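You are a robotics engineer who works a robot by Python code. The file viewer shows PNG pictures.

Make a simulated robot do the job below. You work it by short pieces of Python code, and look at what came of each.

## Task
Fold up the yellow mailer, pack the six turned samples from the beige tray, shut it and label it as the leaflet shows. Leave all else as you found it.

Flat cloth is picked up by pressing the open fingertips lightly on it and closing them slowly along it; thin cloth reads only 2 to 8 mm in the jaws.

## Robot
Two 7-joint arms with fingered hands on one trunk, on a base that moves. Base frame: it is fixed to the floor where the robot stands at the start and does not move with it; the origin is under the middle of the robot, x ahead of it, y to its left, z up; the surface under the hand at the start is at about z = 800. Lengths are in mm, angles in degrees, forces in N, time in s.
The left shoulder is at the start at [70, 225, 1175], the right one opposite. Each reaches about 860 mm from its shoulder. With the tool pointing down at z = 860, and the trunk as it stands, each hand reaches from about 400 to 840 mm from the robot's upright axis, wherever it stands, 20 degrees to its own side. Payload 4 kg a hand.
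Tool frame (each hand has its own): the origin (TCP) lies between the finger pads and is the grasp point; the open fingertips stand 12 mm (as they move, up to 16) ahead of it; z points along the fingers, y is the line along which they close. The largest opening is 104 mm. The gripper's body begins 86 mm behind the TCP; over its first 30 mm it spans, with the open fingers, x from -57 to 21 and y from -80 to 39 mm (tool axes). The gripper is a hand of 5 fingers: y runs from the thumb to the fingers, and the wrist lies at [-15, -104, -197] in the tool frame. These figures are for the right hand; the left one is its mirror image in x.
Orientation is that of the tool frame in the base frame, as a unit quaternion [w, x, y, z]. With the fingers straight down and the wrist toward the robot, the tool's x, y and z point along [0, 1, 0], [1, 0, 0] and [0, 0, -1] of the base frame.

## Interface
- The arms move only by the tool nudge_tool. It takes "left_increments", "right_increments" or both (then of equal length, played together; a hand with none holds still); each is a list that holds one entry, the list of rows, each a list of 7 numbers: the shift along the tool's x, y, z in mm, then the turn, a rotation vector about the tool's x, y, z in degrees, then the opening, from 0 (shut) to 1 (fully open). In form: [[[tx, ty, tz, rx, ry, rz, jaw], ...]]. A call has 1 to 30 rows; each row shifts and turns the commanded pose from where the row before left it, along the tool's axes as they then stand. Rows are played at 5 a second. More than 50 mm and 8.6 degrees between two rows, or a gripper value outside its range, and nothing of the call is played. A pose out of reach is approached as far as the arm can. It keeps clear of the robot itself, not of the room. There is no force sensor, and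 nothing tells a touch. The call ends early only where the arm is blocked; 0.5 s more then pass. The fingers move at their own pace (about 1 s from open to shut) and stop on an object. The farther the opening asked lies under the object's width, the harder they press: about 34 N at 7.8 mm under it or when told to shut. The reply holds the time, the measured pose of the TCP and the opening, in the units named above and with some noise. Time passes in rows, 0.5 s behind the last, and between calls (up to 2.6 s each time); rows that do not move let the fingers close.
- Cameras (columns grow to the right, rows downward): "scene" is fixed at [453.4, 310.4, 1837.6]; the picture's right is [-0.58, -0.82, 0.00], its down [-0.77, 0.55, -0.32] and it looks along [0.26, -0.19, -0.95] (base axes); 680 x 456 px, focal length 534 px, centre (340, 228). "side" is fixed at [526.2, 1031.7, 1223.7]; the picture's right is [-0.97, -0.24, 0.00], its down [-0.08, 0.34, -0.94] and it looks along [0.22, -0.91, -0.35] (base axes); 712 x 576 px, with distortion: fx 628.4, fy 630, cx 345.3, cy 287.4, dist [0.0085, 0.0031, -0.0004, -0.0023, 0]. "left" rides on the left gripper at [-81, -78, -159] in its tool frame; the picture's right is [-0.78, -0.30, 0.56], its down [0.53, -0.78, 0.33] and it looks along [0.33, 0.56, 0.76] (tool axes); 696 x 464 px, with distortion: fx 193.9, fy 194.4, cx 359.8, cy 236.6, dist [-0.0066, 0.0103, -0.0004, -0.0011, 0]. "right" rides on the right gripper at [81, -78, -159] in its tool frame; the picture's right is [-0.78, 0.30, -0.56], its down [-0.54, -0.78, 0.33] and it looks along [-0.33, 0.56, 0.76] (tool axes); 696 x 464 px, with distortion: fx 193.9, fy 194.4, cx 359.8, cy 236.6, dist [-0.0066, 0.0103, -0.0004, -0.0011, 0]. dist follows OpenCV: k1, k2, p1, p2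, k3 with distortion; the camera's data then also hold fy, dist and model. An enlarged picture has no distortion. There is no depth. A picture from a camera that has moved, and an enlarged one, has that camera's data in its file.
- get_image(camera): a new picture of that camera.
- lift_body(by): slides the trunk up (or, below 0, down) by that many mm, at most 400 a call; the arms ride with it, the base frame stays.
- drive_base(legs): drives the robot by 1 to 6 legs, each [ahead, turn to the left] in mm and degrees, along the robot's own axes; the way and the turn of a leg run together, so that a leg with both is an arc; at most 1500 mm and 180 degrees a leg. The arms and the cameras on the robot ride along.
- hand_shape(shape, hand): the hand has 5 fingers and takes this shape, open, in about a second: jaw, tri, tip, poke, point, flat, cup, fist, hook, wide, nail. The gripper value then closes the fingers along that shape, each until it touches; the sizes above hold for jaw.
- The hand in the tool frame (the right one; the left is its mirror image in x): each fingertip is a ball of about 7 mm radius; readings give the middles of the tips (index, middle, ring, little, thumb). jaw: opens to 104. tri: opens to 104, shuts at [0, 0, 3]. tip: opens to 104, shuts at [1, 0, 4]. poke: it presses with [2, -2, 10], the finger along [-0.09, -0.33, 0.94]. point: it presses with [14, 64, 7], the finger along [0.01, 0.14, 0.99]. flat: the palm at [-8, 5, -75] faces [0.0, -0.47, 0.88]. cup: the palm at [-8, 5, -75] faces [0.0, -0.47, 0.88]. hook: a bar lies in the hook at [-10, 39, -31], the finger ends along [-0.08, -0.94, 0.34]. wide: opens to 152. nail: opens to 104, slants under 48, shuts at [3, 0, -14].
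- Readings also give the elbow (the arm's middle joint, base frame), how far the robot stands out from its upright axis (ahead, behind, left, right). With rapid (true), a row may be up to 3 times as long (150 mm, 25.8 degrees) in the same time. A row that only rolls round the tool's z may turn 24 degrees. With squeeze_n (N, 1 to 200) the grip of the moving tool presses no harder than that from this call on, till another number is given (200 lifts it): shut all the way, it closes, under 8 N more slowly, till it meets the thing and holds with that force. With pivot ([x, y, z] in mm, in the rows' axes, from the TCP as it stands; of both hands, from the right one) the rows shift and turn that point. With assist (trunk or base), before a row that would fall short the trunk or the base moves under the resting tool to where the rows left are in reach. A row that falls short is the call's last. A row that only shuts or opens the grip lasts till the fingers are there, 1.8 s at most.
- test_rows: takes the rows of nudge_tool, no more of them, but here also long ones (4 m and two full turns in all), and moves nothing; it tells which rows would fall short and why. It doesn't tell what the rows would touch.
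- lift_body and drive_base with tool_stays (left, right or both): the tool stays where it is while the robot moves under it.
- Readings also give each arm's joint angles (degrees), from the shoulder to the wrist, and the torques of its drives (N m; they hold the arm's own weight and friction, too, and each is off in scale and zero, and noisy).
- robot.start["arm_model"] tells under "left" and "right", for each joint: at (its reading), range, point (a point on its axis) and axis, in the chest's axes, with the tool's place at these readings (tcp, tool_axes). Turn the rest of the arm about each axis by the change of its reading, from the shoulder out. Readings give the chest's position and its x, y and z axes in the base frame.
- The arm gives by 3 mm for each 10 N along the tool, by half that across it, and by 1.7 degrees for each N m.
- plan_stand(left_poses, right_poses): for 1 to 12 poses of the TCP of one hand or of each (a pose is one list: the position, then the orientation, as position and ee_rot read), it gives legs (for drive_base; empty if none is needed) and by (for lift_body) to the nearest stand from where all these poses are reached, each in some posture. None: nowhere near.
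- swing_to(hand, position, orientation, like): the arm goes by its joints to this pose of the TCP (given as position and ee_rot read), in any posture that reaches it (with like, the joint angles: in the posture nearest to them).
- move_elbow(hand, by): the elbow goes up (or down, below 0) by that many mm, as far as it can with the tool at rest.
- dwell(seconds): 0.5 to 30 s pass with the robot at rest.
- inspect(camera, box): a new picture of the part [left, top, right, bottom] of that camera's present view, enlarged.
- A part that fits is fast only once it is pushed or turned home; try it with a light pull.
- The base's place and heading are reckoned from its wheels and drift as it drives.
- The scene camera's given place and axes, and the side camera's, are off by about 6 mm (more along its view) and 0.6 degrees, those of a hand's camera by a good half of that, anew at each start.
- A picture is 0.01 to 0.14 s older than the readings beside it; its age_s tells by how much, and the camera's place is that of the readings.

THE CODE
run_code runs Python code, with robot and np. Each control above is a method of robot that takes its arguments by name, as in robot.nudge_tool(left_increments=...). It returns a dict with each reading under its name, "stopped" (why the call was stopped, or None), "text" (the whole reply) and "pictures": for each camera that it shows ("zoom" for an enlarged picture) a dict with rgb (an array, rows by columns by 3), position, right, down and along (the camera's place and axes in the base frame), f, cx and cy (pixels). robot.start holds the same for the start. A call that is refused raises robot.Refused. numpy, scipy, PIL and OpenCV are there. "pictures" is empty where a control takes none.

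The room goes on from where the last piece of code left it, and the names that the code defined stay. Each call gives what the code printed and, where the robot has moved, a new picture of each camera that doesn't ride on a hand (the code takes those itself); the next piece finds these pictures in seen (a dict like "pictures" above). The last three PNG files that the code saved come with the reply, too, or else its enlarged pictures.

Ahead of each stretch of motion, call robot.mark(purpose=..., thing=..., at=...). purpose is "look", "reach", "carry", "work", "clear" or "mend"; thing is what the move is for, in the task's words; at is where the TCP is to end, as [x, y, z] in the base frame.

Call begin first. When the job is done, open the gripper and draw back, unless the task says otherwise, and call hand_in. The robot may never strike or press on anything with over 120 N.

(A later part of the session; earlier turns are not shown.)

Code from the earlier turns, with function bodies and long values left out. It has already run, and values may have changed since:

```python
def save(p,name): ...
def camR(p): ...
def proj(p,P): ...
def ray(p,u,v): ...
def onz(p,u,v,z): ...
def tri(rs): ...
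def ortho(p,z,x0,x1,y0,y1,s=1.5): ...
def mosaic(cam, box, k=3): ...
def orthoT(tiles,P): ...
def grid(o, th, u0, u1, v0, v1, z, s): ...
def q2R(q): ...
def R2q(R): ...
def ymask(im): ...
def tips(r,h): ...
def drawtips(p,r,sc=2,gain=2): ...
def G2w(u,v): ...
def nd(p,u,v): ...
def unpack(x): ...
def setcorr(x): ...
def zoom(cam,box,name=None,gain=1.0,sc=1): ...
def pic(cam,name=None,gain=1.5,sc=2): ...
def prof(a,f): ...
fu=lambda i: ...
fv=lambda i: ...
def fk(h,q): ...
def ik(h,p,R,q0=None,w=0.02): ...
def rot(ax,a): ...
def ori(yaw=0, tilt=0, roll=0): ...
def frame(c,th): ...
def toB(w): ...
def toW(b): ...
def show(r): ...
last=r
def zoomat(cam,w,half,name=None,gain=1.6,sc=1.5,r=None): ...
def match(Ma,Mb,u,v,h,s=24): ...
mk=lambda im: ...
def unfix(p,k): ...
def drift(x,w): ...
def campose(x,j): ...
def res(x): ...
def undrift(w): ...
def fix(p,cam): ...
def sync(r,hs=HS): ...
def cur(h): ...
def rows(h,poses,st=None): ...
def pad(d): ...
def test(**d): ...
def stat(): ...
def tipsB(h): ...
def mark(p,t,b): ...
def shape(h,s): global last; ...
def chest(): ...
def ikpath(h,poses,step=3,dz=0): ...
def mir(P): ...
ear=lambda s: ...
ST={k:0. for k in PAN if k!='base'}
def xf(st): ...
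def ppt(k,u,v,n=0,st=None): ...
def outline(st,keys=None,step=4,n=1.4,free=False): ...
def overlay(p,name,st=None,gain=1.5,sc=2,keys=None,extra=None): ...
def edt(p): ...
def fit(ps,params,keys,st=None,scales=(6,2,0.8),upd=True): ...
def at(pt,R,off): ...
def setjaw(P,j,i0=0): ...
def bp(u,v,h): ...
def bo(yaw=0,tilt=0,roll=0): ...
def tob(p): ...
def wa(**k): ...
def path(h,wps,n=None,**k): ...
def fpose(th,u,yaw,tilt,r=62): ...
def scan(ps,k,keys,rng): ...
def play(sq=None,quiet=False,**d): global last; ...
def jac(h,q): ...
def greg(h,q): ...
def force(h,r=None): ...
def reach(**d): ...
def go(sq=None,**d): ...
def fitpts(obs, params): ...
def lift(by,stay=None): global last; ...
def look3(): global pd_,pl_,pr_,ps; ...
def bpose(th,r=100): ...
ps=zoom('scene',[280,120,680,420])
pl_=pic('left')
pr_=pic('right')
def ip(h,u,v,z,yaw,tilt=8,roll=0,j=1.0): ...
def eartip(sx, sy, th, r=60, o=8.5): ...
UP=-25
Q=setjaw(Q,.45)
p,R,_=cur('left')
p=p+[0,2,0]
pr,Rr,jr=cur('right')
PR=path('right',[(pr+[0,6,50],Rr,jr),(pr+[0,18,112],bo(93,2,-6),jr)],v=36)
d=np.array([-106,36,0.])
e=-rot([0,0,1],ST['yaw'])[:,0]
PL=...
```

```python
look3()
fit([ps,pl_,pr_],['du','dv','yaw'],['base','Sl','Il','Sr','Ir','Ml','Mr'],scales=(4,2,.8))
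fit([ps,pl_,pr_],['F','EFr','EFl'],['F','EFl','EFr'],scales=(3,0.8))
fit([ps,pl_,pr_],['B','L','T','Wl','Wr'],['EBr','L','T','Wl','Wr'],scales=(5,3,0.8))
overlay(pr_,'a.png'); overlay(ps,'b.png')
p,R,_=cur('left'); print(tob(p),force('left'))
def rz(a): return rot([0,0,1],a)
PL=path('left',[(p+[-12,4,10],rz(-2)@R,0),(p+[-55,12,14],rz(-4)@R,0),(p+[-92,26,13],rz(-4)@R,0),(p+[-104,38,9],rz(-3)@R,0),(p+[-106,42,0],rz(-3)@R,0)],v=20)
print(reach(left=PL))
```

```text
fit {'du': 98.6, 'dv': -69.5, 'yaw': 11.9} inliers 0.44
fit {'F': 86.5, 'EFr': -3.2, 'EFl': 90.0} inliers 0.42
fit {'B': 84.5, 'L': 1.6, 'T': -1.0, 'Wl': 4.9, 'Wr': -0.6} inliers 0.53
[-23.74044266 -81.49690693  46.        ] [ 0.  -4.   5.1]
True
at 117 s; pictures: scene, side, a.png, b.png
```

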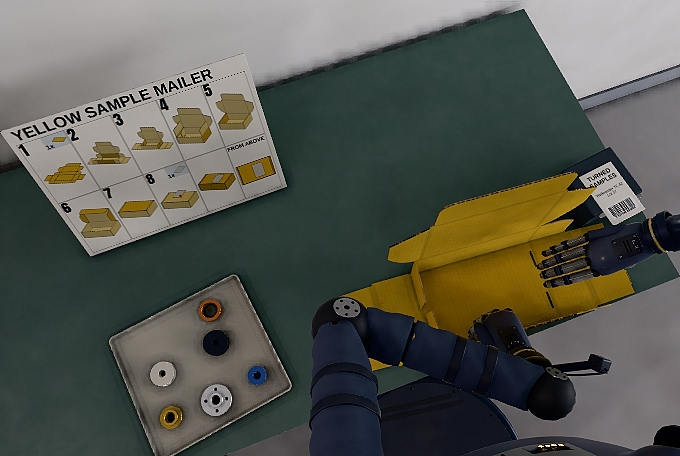

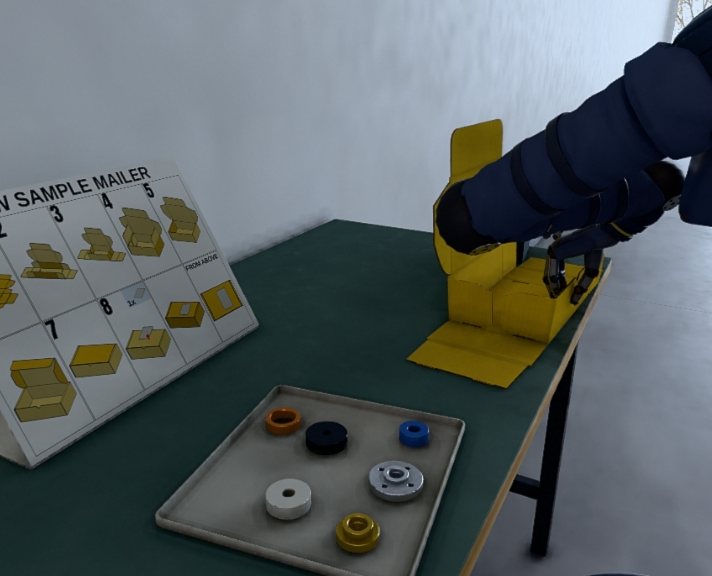

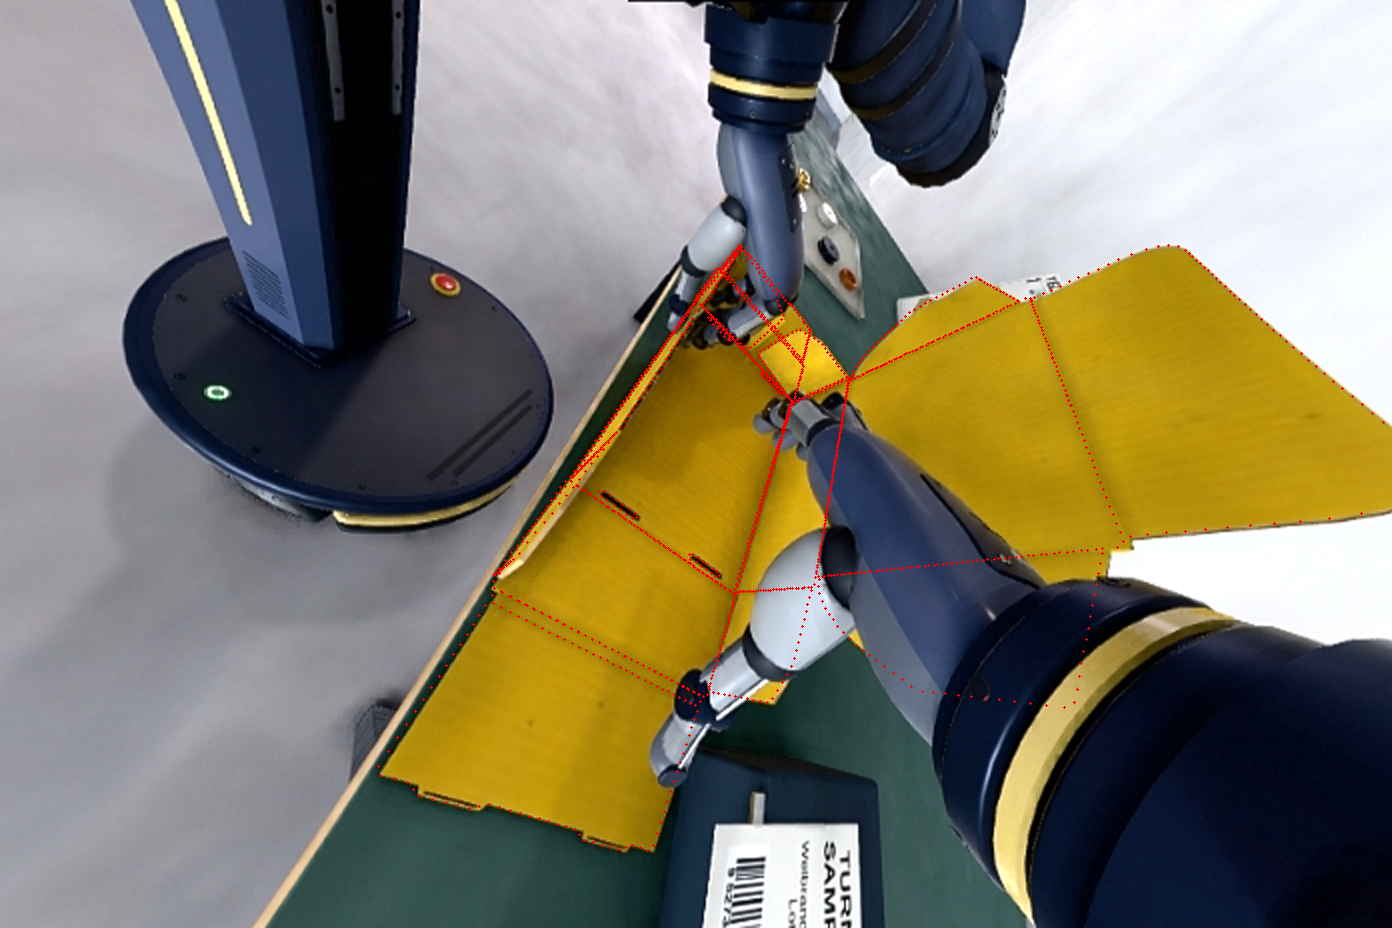

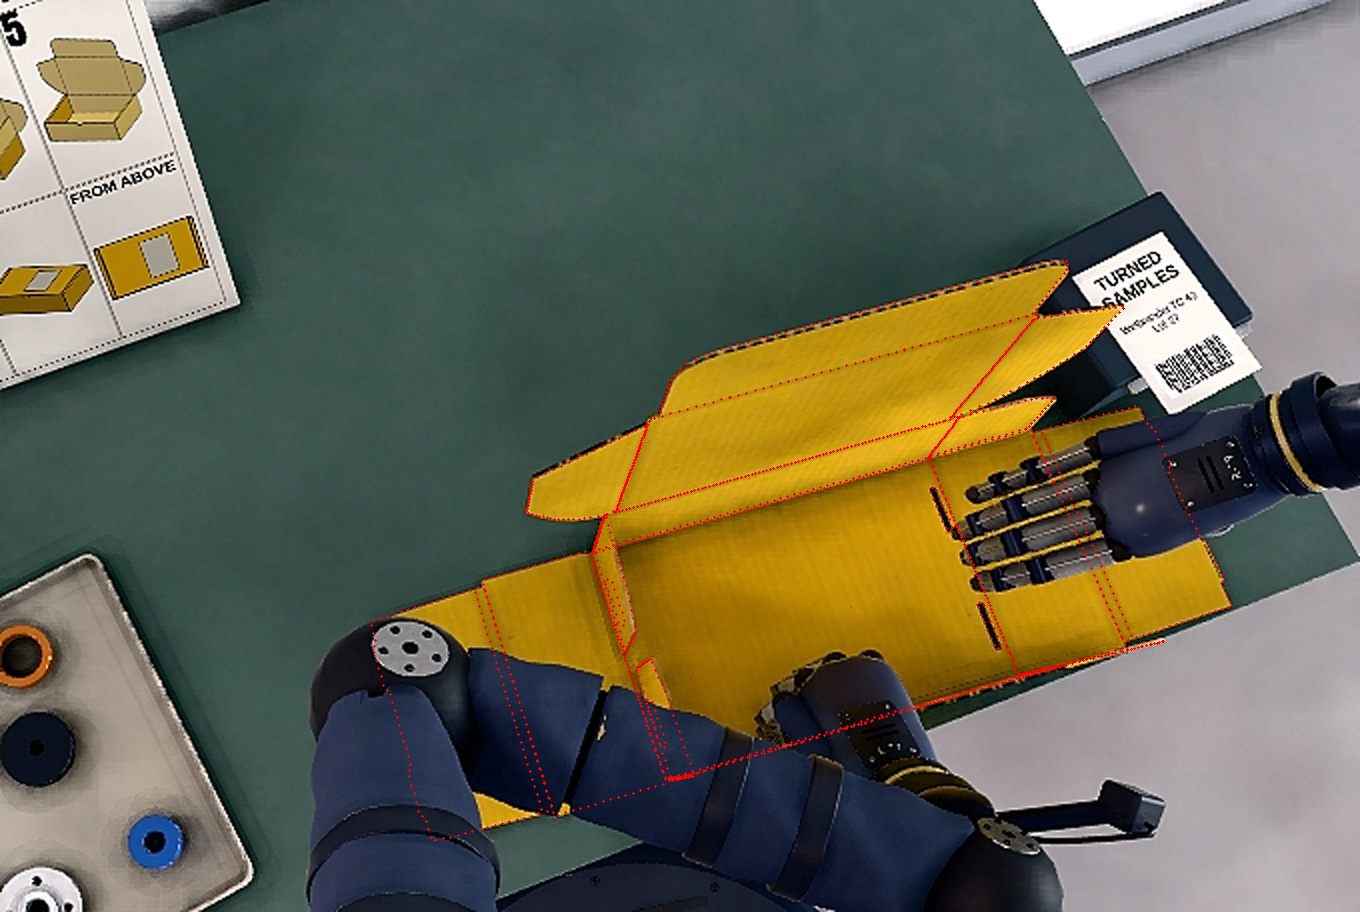

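```python
PL=path('left',[(p+[-12,2,8],rz(-2.5)@R,0),(p+[-60,8,13],rz(-5)@R,0),(p+[-80,14,13],rz(-5)@R,0),(p+[-98,28,12],rz(-4)@R,0),(p+[-106,40,5],rz(-3)@R,0),(p+[-106,42,-5],rz(-3)@R,0)],v=20)
mark('carry','mailer',PL[-1][0])
go(left=PL)
print(force('left'))
def follow(p0,p1,a):
    c=np.array([ST['du'],ST['dv'],0]); c=p1+rz(a)@(c-p0); ST['du'],ST['dv']=c[0],c[1]; ST['yaw']+=a
follow(p,PL[-1][0],-3)
def meas(n=(6,2,.8)):
    look3(); Pp=[ps,pl_,pr_]
    fit(Pp,['du','dv','yaw'],['base','Sl','Il','Sr','Ir','Ml','Mr'],scales=n)
    fit(Pp,['F','EFr','EFl'],['F','EFl','EFr'],scales=(3,0.8))
    fit(Pp,['B','L','T','Wl','Wr'],['EBr','L','T','Wl','Wr'],scales=(5,3,0.8))
meas()
overlay(pr_,'a.png'); overlay(ps,'b.png')
```

```text
t 118.6 chest z 1218.8
left [ -12.8 -115.9   46.6] err [ 1.1 -3.7  5.6] rot [ 0.2 -0.1  0.4] w 0.0 q [  60   18 -105  127   18 -103  109] elb [-319. -158.  258.]
   tips [[-5.9, 5.4, 2.7], [9.9, 2.1, 3.9], [28.5, 0.1, -0.7], [43.0, 0.7, -12.1], [-2.0, -5.7, 2.0]]
right [260.5 -52.4  99.3] err [-0.9  1.2 -1.2] rot [ 0.2 -0.   0.3] w 151.9 q [ 32  80 -51 117 110 -57 -77] elb [ 564. -262.  365.]
   tips [[5.4, 81.7, -14.2], [-11.0, 83.5, -13.0], [-26.6, 82.7, -16.6], [-46.2, 77.4, -38.3], [-0.5, -84.5, -15.0]]
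[ 1.9 -2.  -6.6]
fit {'du': -15.4, 'dv': -44.0, 'yaw': 5.1} inliers 0.13
fit {'F': 89.8, 'EFr': 1828.5, 'EFl': 86.1} inliers 0.16
fit {'B': 95.4, 'L': -18.7, 'T': 13.3, 'Wl': 63.7, 'Wr': -14.2} inliers 0.13
at 119 s; pictures: scene, side, a.png, b.png
```

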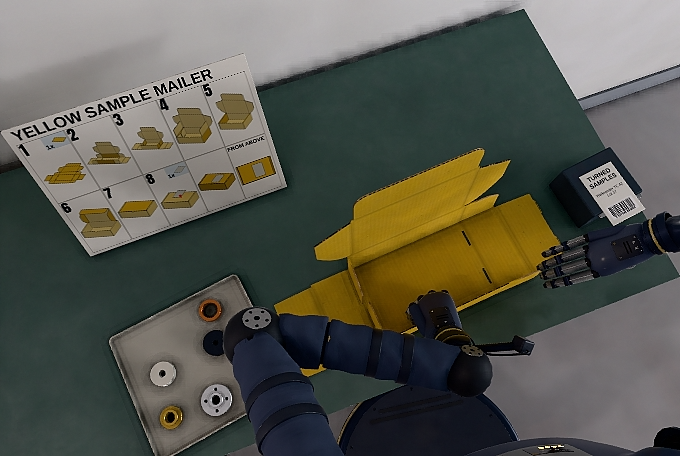

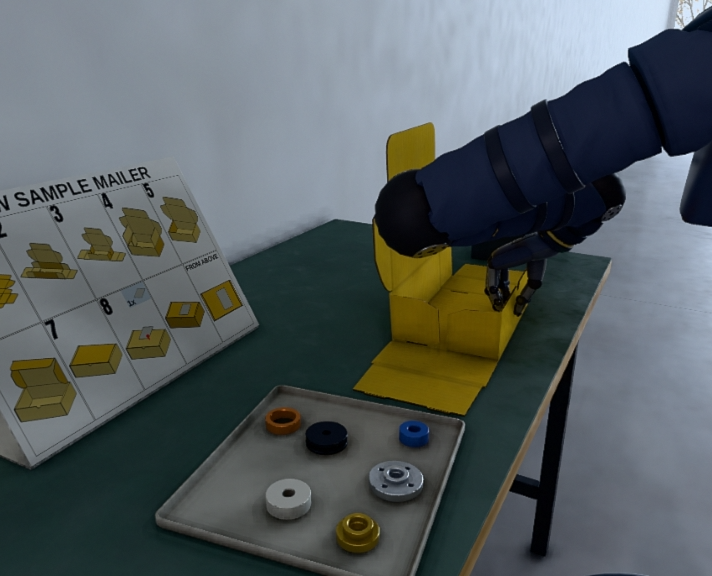

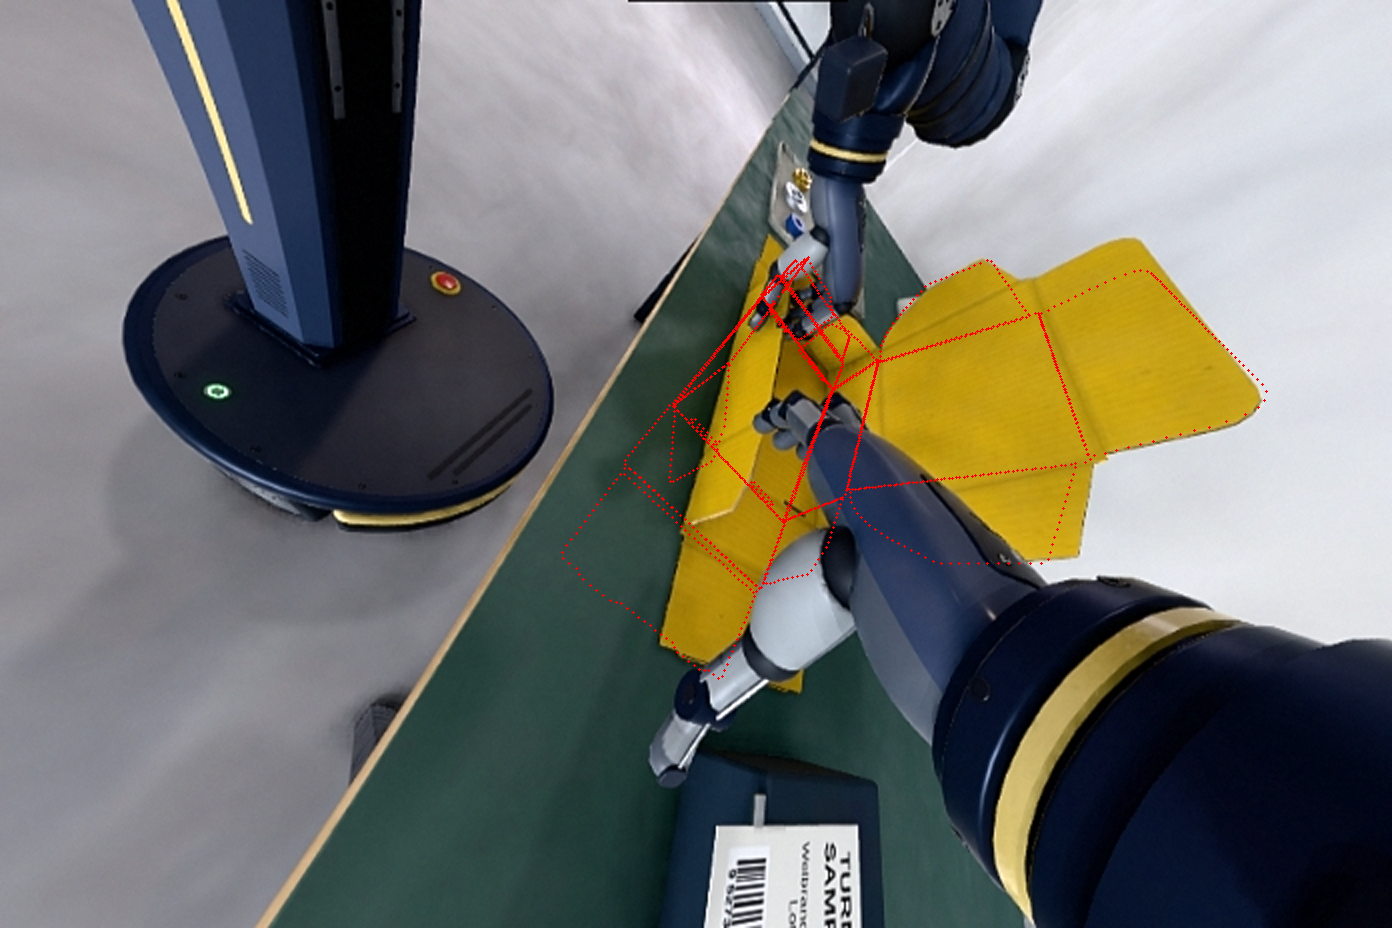

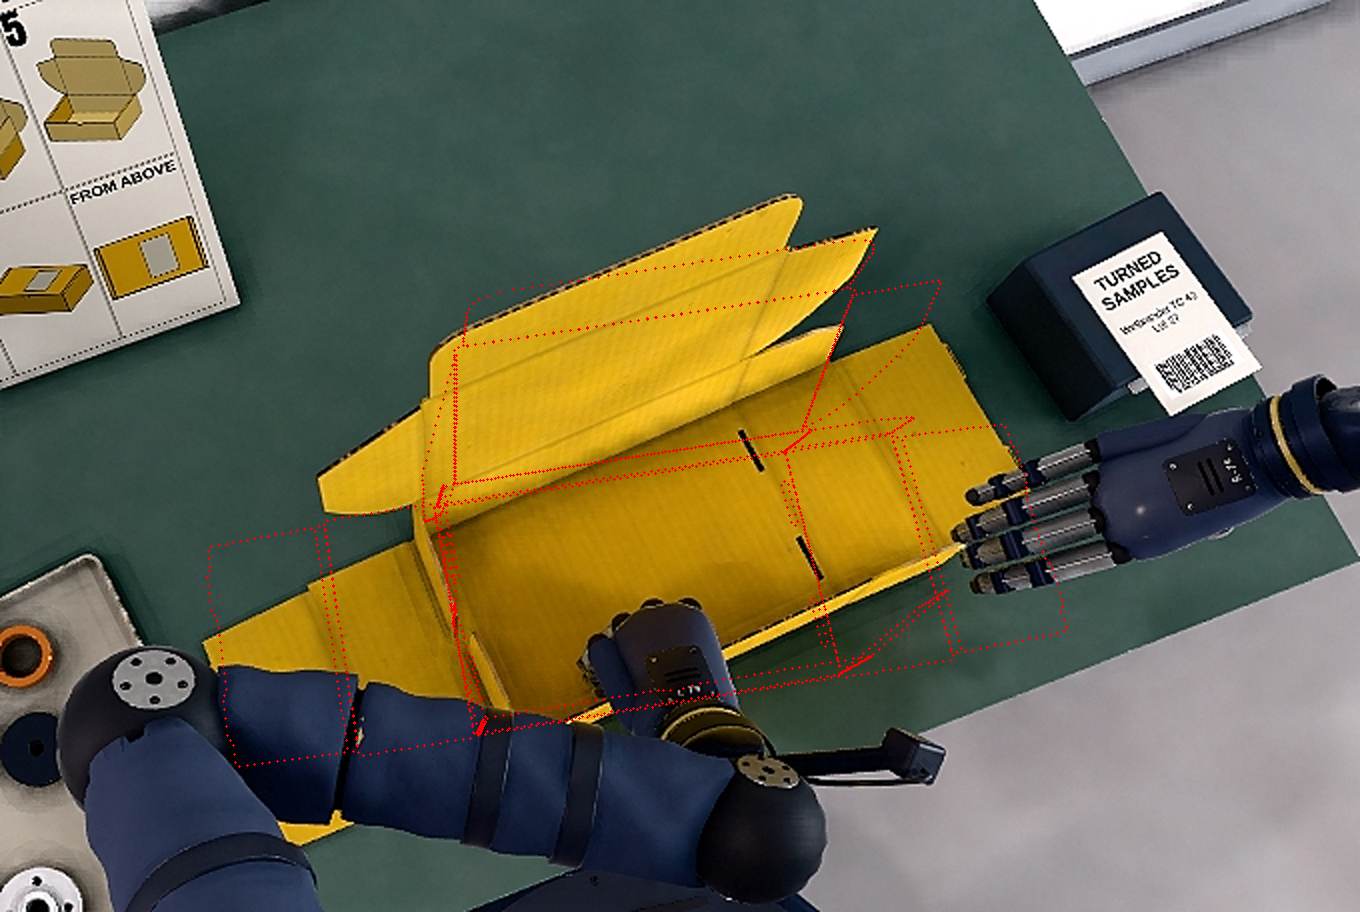

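```python
ST.update(F=89,EFr=-2,EFl=91,B=85,L=1.5,T=-1,Wl=4,Wr=-1,du=-20,dv=-30,yaw=21)
fitpts([(ps,'Ir',290,76.5,931/2,325/2),(ps,'Il',-290,76.5,203/2,641/2),(ps,'Il',-290,-76.5,301/2,845/2),(ps,'base',122,60,741/2,431/2),(ps,'base',122,-60,821/2,578/2)],['du','dv','yaw'])
meas((3,2,.8))
overlay(pr_,'a.png'); overlay(ps,'b.png')
print(tob(tipsB('left')))
print([np.round(bp(u,v,0)) for u,v in [(290,77),(290,-77),(-290,77),(-290,-77),(-128,-82),(128,-82)]])
```

```text
pts {'du': -18.2, 'dv': -31.3, 'yaw': 20.1} 6.0
fit {'du': -19.4, 'dv': -30.6, 'yaw': 20.1} inliers 0.48
fit {'F': 90.7, 'EFr': -3.3, 'EFl': 90.0} inliers 0.51
fit {'B': 84.7, 'L': 0.9, 'T': 2.2, 'Wl': 5.5, 'Wr': 0.1} inliers 0.45
[[-16.21619535 -78.22935852  43.93097657]
 [-32.3534763  -78.14582578  42.68551056]
 [-50.97306543 -76.22140753  47.23825865]
 [-65.05855698 -72.63193918  58.60859923]
 [-22.35499524 -88.26913183  44.5852608 ]]
[array([226., 141.,   0.]), array([279.,  -3.,   0.]), array([-318.,  -58.,    0.]), array([-265., -203.,    0.]), array([-111., -152.,    0.]), array([129., -64.,   0.])]
at 119 s; pictures: a.png, b.png
```

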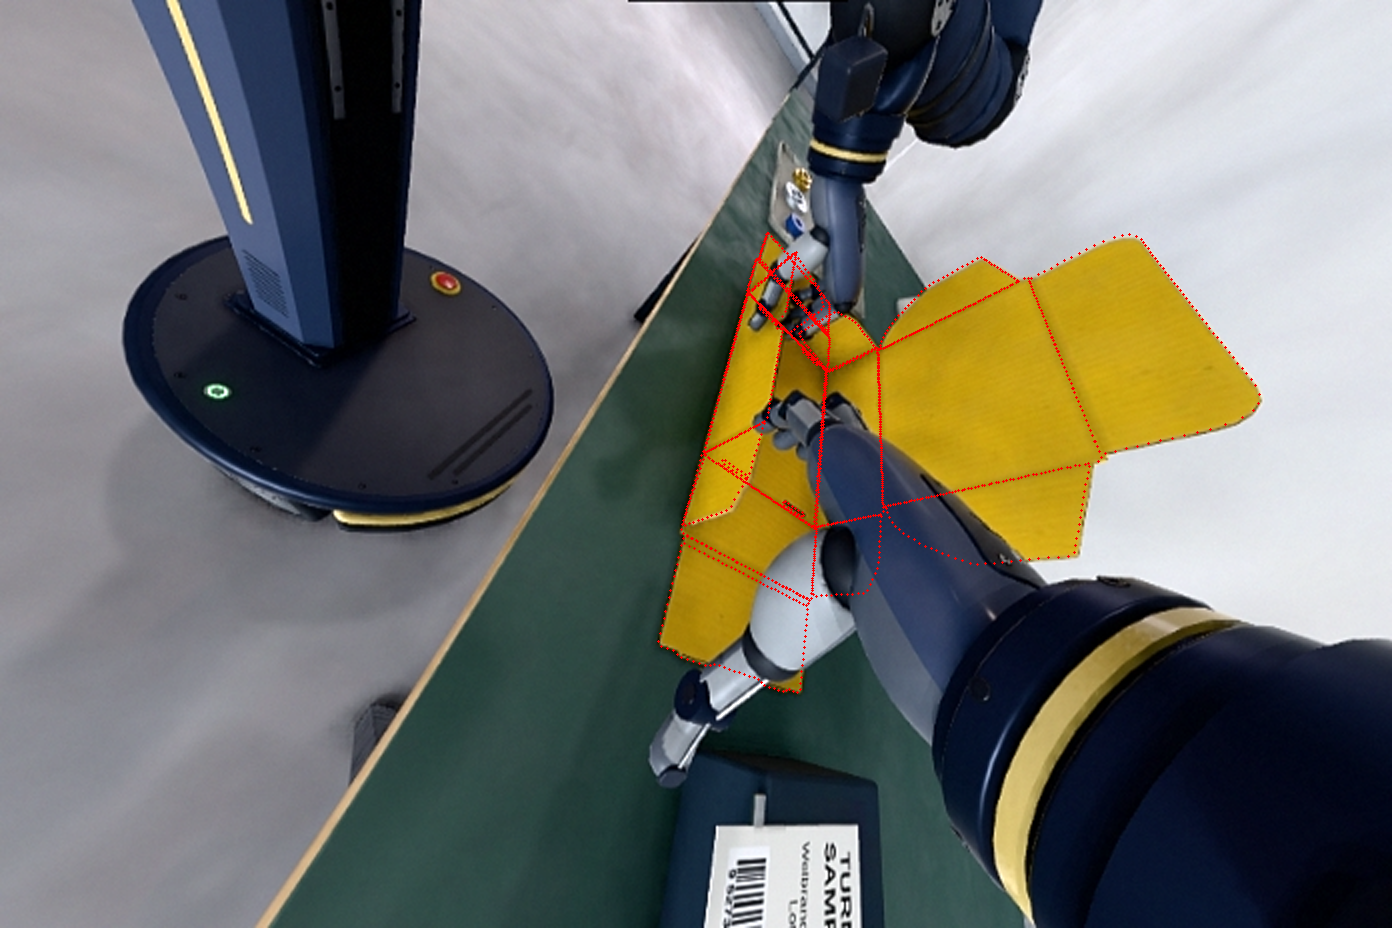

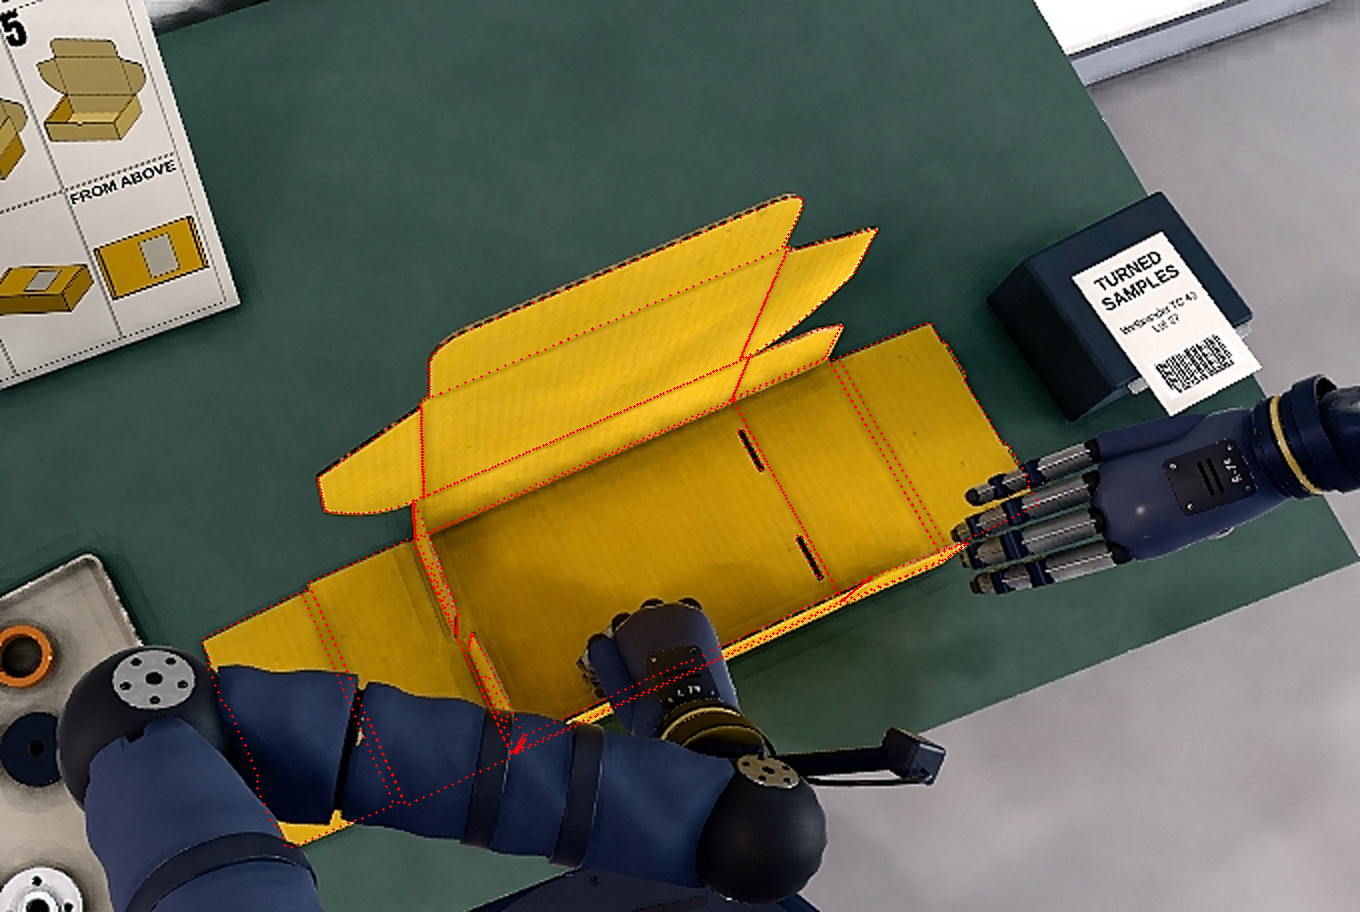

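```python
W=[ip('right',226,-20,98,90),ip('right',232,80,74,88),ip('right',212,113,48,88),ip('right',190,104,36,88)]
for th,yw in [(0,88),(22,83),(45,75),(68,66),(90,58),(115,50),(141,45)]:
    u,v=eartip(1,1,th); W.append(ip('right',u,v+3,34,yw))
PA=path('right',W[:4],v=36,w=7); 
P1=path('right',W,v=26,w=6)
P2=path('right',[ip('right',*eartip(1,1,105,62),36,52),ip('right',165,8,42,68)],v=32,start=P1[-1])
print(len(P1),reach(right=P1+P2))
mark('work','rear-right corner flap of the mailer',P1[-1][0])
shape('right','point')
go(right=P1+[P1[-1]]+P2)
look3()
fit([ps,pl_,pr_],['du','dv','yaw'],['base','Sl','Il','Sr','Ir','Ml','Mr'],scales=(4,2,.8))
scan([ps,pl_,pr_],'EBr',['EBr'],np.arange(0,150,2.))
fit([ps,pl_,pr_],['B','L','T','Wl','Wr','EBr'],['EBr','L','T','Wl','Wr'],scales=(5,3,0.8))
overlay(pr_,'a.png'); overlay(ps,'b.png')
```

```text
21 True
t 126.1 chest z 1218.9
left [ -12.4 -115.7   46.3] err [ 1.4 -3.6  5.3] rot [ 0.2 -0.1  0.3] w 0.0 q [  60   18 -105  127   19 -103  109] elb [-318. -156.  263.]
   tips [[-7.1, 6.4, 3.6], [12.9, 2.8, 3.3], [26.5, 0.2, -0.7], [43.0, 0.7, -12.1], [-1.3, -6.0, 2.2]]
right [197.6  46.7  32.6] err [0.2 0.6 1.1] rot [-0.   0.4  0.3] w 0.0 q [ 38  58 -56  93 106 -55 -68] elb [ 500. -190.  276.]
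   tips [[12.7, 63.2, 0.3], [-9.0, -7.7, -57.7], [-25.0, -10.2, -62.9], [-36.3, -9.8, -65.8], [18.1, 31.4, -26.7]]
fit {'du': -19.2, 'dv': -31.1, 'yaw': 20.0} inliers 0.47
scan EBr 90.0 1.85 median 0.55
fit {'B': 84.5, 'L': 1.1, 'T': 1.7, 'Wl': 5.2, 'Wr': -0.7, 'EBr': 90.0} inliers 0.46
at 126 s; pictures: scene, side, a.png, b.png
```

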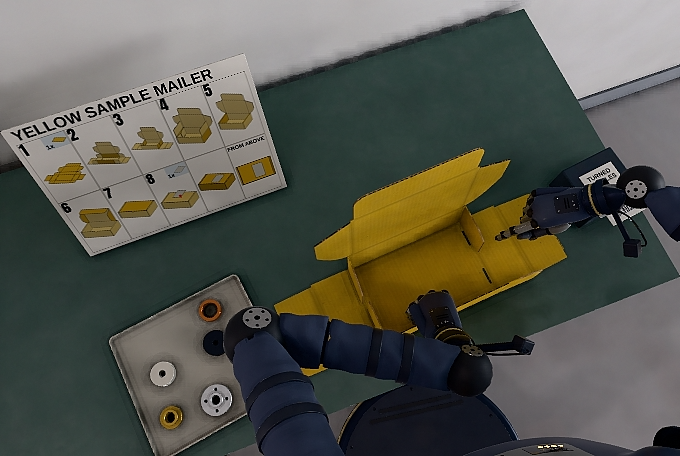

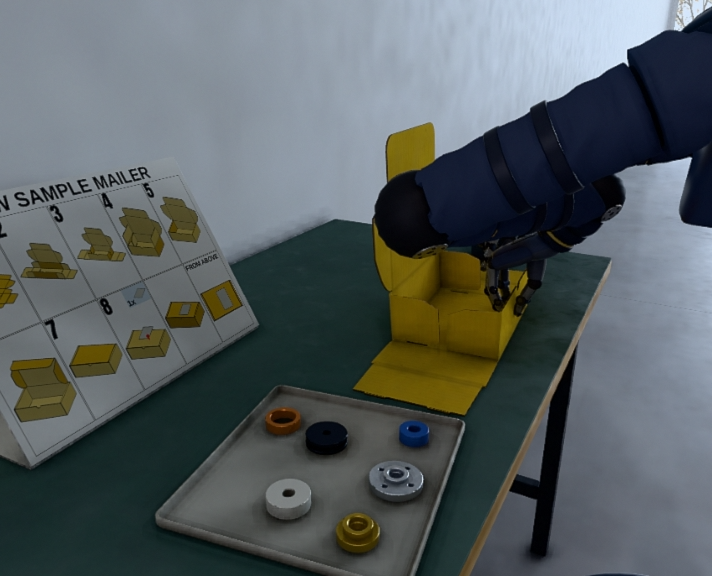

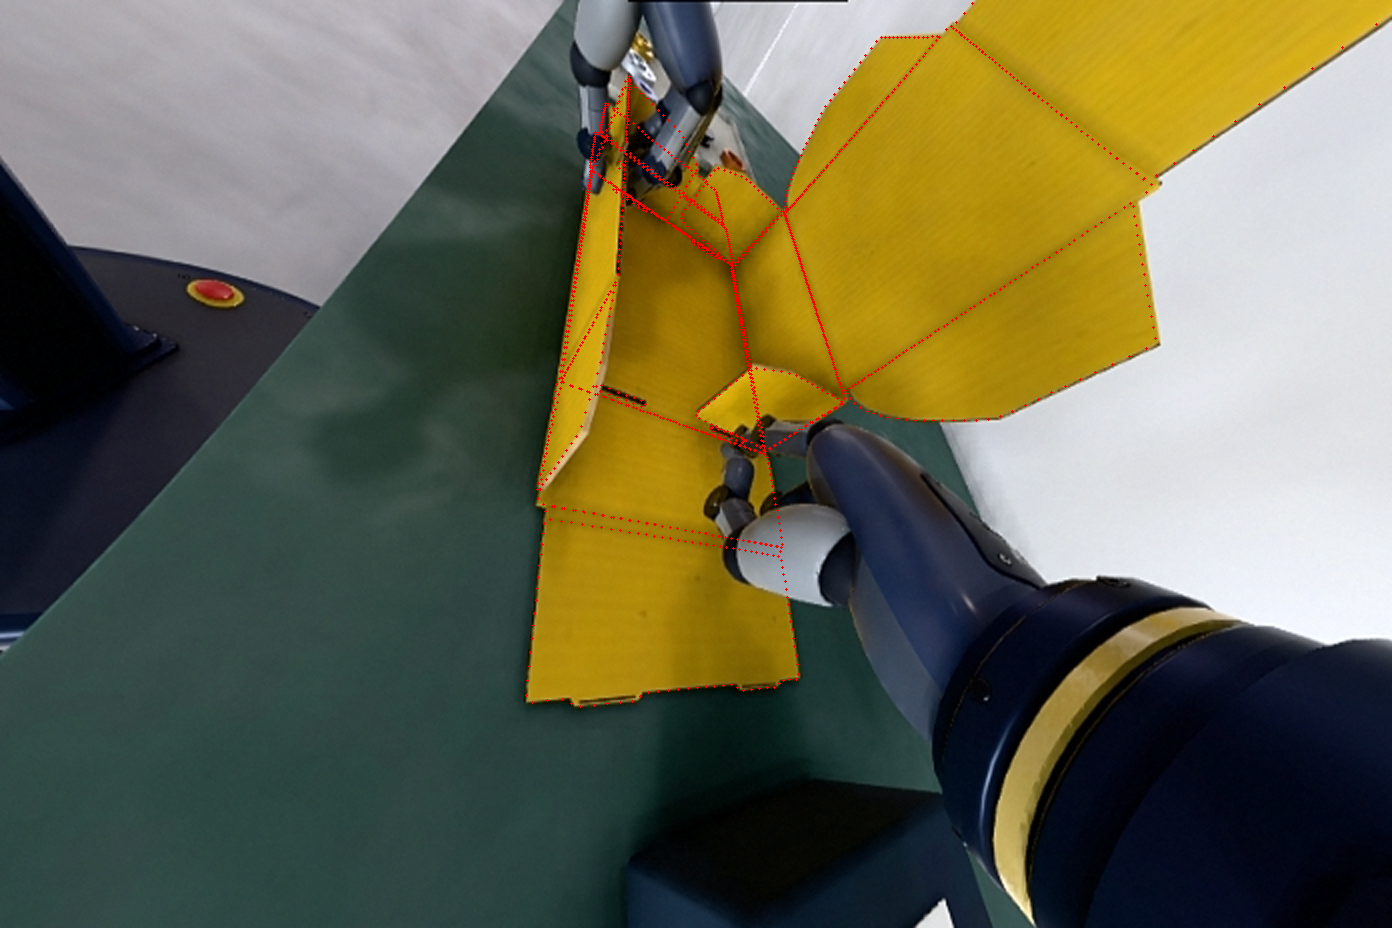

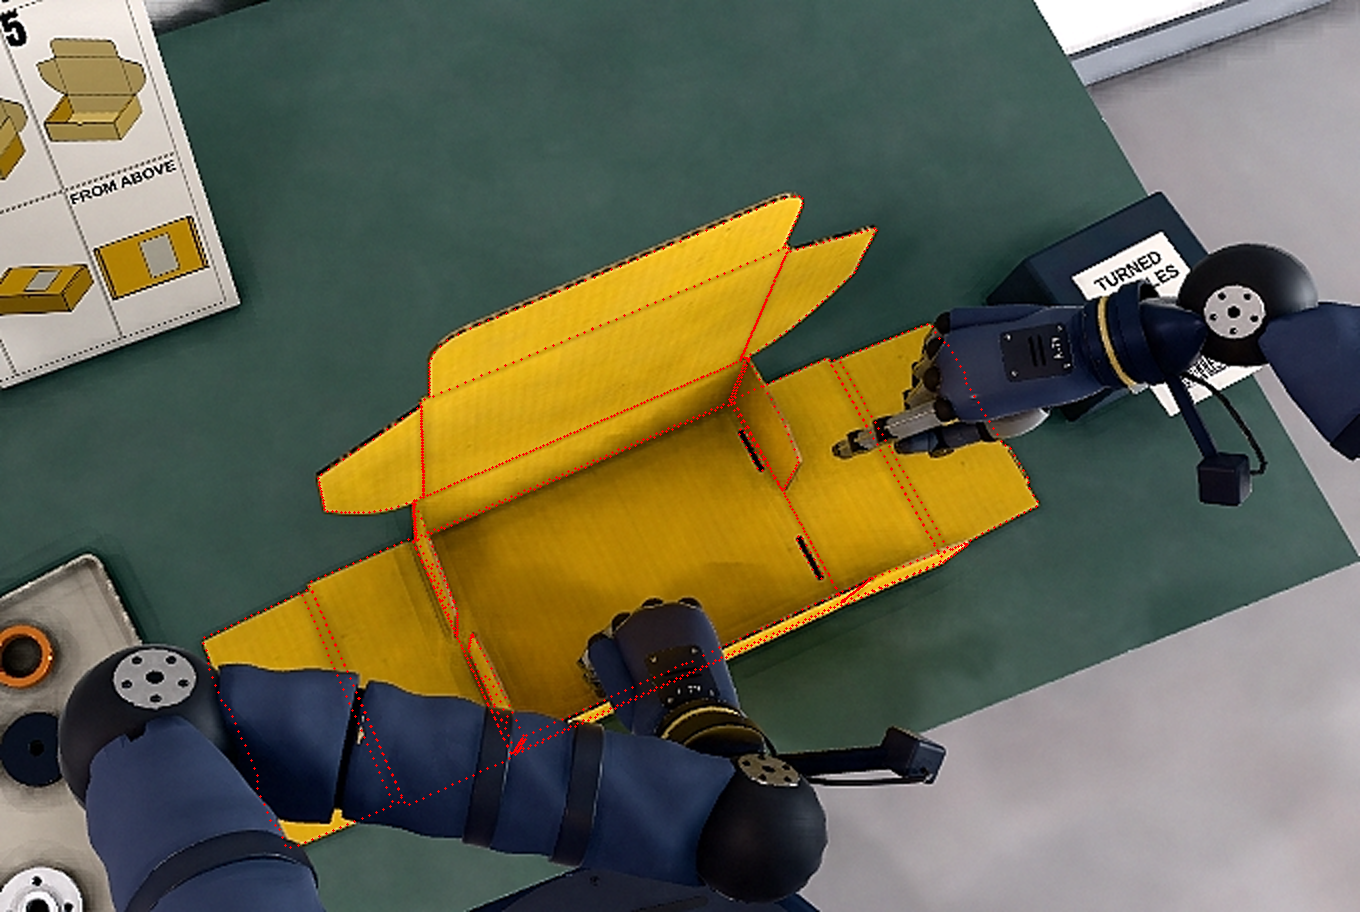

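```python
W=[ip('right',220,-48,42,86),ip('right',224,-92,40,94),ip('right',198,-103,36,95)]
for th,yw in [(0,95),(22,94),(45,92),(68,90),(90,88),(115,86),(139,84)]:
    W.append(ip('right',*eartip(1,-1,th),34,yw))
P3=path('right',W,v=25,w=6)
SV=dict(ST); pL,RL,_=cur('left')
Wq=[ip('right',*eartip(1,-1,108),38,82),ip('right',200,-45,50,74,12),ip('right',280,-120,42,55,20)]
follow(pL,pL,-12); Wq.append(ip('right',314,-98,17,50,25)); STn=dict(ST); ST.update(SV)
P4=path('right',Wq,v=34,start=P3[-1])
print(reach(right=P3+P4),P4[-1][0])
mark('work','front-right corner flap of the mailer',P3[-1][0])
go(right=P3+[P3[-1]]+P4[:2])
mark('reach','right side panel of the mailer',P4[-1][0])
go(right=P4[2:])
look3()
fit([ps,pl_,pr_],['du','dv','yaw'],['base','Sl','Il','Sr','Ir','Ml','Mr'],scales=(4,2,.8))
scan([ps,pl_,pr_],'EFr',['EFr'],np.arange(0,150,2.))
fit([ps,pl_,pr_],['F','EFr'],['EFr','F'],scales=(3,0.8))
overlay(pr_,'a.png'); overlay(ps,'b.png')
print(tipsB('right'))
```

```text
True [ 379.48148161 -103.48826229  -11.82964869]
t 129.8 chest z 1220.1
left [ -12.9 -115.    45. ] err [ 1.  -2.9  4. ] rot [ 0.3 -0.2  0.4] w 0.0 q [  60   18 -105  127   18 -103  109] elb [-318. -156.  263.]
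   tips [[-5.8, 5.9, 3.3], [12.1, 3.8, 4.4], [26.5, 0.2, -0.7], [43.0, 0.7, -12.1], [-0.4, -7.0, 2.1]]
right [171.8  15.4  29.2] err [-0.5  0.4 -0.2] rot [0.1 0.  0.4] w 0.0 q [ 39  54 -57  94 106 -62 -74] elb [ 489. -188.  267.]
   tips [[14.4, 63.0, 0.1], [-9.0, -7.7, -57.7], [-25.0, -10.2, -62.9], [-36.3, -9.8, -65.8], [18.1, 31.4, -26.7]]
t 132.8 chest z 1220.1
left [ -12.8 -114.9   44.9] err [ 1.1 -2.8  3.9] rot [ 0.2 -0.1  0.4] w 0.0 q [  61   18 -105  127   19 -103  110] elb [-315. -156.  260.]
   tips [[-5.8, 5.9, 3.3], [12.1, 3.8, 4.4], [26.5, 0.2, -0.7], [43.0, 0.7, -12.1], [-0.4, -7.0, 2.1]]
right [ 381.3 -101.2  -14.3] err [ 1.8  2.3 -2.5] rot [ 0.   0.2 -0.1] w 95.7 q [ -55   65   12   98  156  -41 -120] elb [ 565. -414.  327.]
   tips [[13.9, 62.4, -0.1], [-9.0, -7.7, -57.7], [-25.0, -10.2, -62.9], [-36.3, -9.8, -65.8], [18.1, 31.4, -26.7]]
fit {'du': -19.3, 'dv': -30.9, 'yaw': 20.4} inliers 0.54
scan EFr 88.0 1.75 median 0.68
fit {'F': 90.8, 'EFr': 86.8} inliers 0.5
[[ 326.08178364  -82.99900377   12.34666136]
 [ 412.77941919 -110.25565046   34.63511583]
 [ 425.06840804  -99.06788185   38.25514158]
 [ 431.80831206  -89.95118996   41.03356247]
 [ 357.22233487 -107.44687553   23.24471788]]
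at 133 s; pictures: scene, side, a.png, b.png
```

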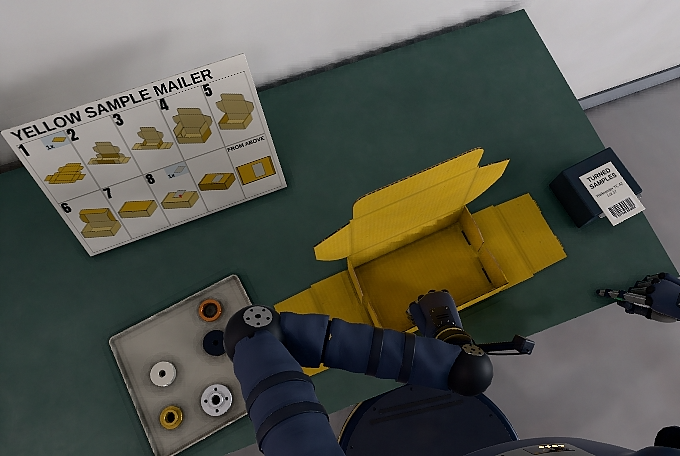

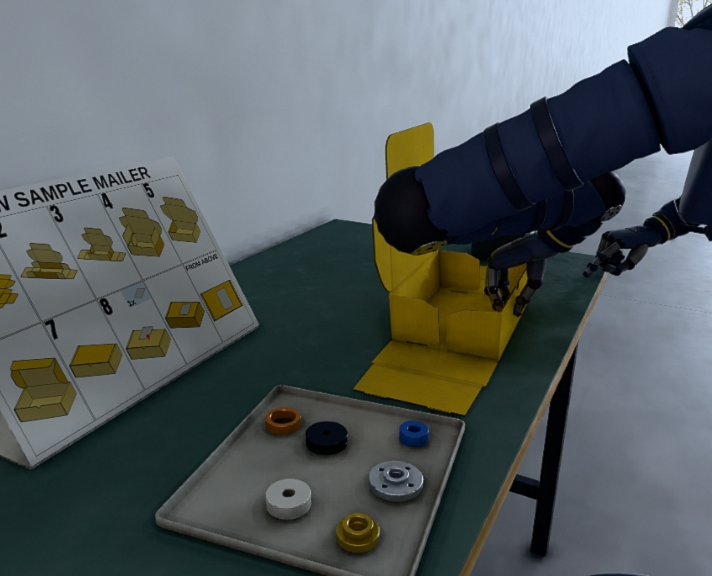

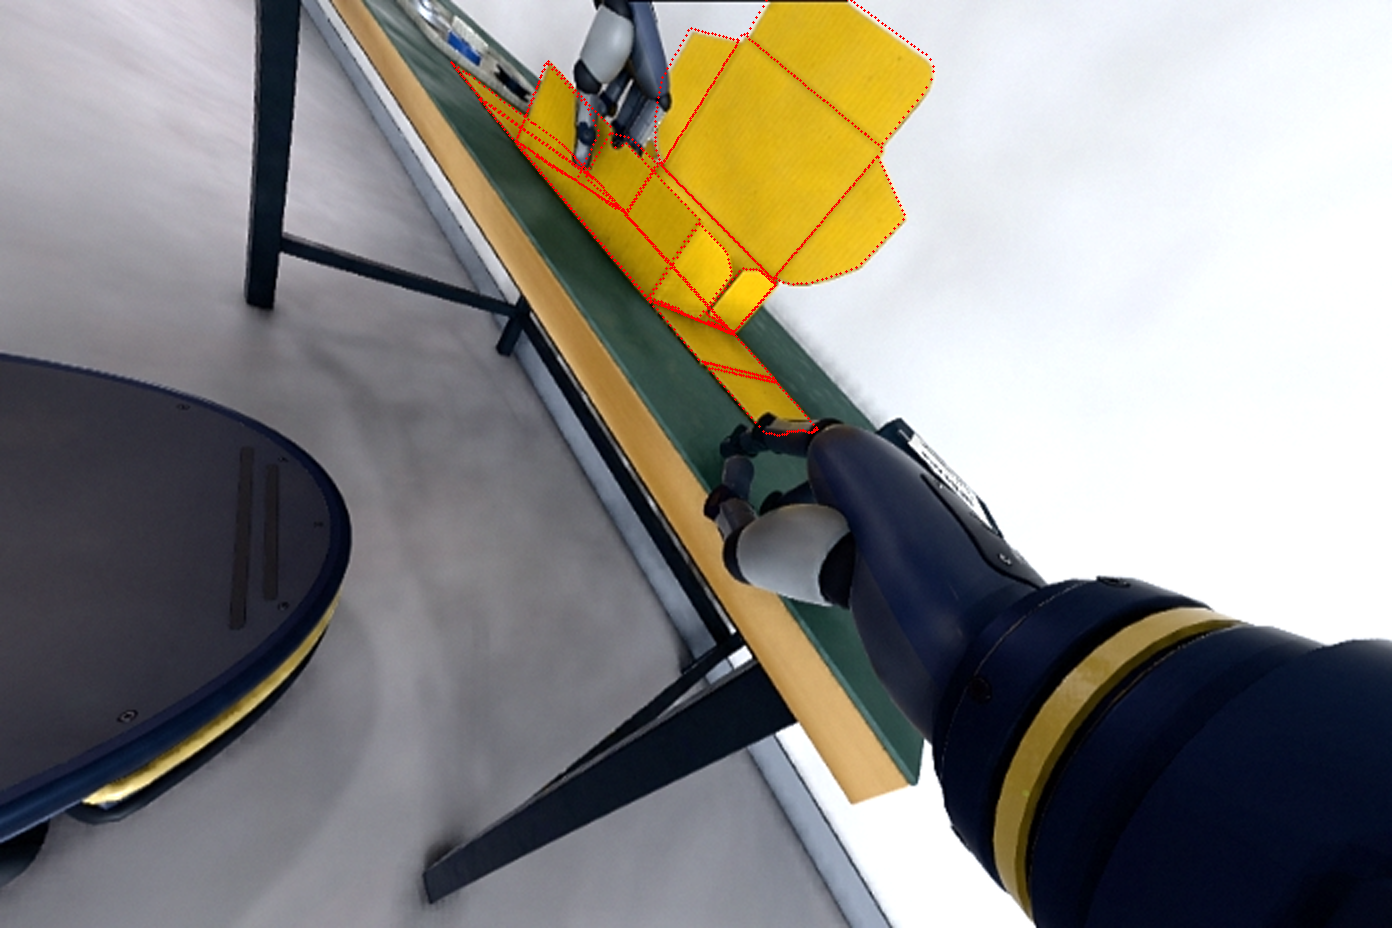

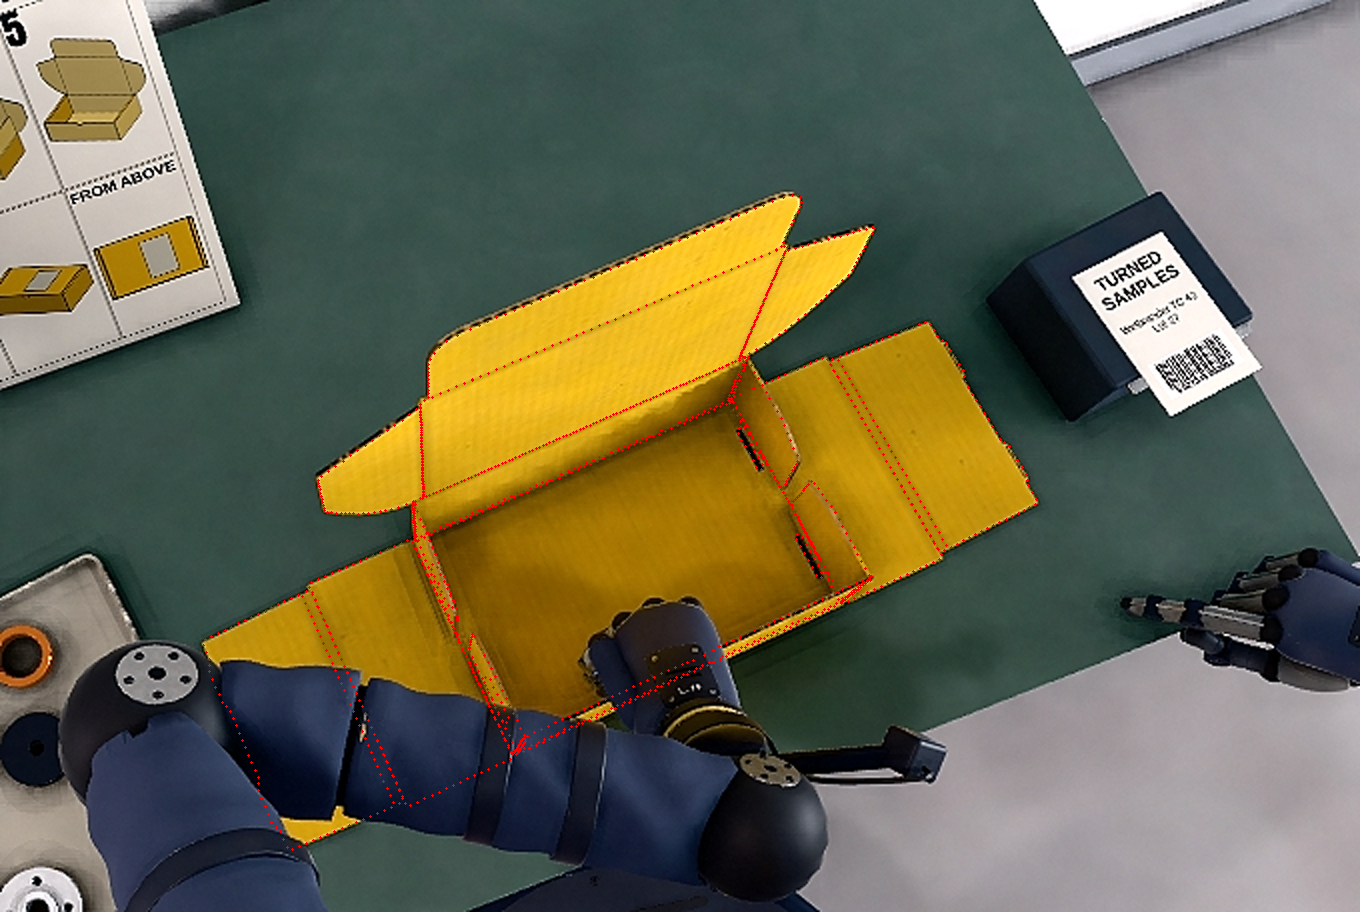

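```python
pL,RL,_=cur('left')
PL=path('left',[(pL+[0,2,28],rz(-3)@RL,0),(pL+[0,6,58],rz(-12)@RL,0)],v=14,w=3)
mark('carry','mailer',PL[-1][0])
go(left=PL)
follow(pL,pL+[0,6,0],-12); ST['dh']=50
look3(); Pp=[ps,pl_,pr_]
fit(Pp,['du','dv','yaw','dh','pitch','roll'],['base','F','Sl','Il','Sr','Ir','Ml','Mr','EFr','EBr','EFl','EBl'],scales=(10,6,2,.8))
overlay(pr_,'a.png'); overlay(ps,'b.png')
print(ppt('Ir',290,-76,0),ppt('Ir',290,76,0),tipsB('right')[0])
```

```text
t 135.3 chest z 1218.5
left [ -12.1 -109.3  101.8] err [ 1.7 -3.2  2.8] rot [0.  0.  0.4] w 0.0 q [  69   22 -100  134   27  -98   99] elb [-340. -146.  301.]
   tips [[-5.8, 5.9, 3.3], [12.1, 3.8, 4.4], [27.1, 1.1, 0.3], [43.0, 0.7, -12.1], [-0.4, -6.6, 2.3]]
right [379.7 -99.4 -15.3] err [ 0.2  4.1 -3.5] rot [-0.2  0.2 -0. ] w 95.7 q [ -55   65   13   98  156  -41 -120] elb [ 562. -413.  328.]
   tips [[13.9, 62.4, -0.1], [-9.0, -7.7, -57.7], [-25.0, -10.2, -62.9], [-36.3, -9.8, -65.8], [18.1, 31.4, -26.7]]
fit {'du': 0.8, 'dv': -33.5, 'yaw': 7.2, 'dh': 29.1, 'pitch': -19.5, 'roll': 0.0} inliers 0.41
[297.52864501 -68.39151911  55.82315283] [279.62235737  73.78107646   5.12484976] [324.42572268 -81.17092628  11.25164382]
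at 135 s; pictures: scene, side, a.png, b.png
```

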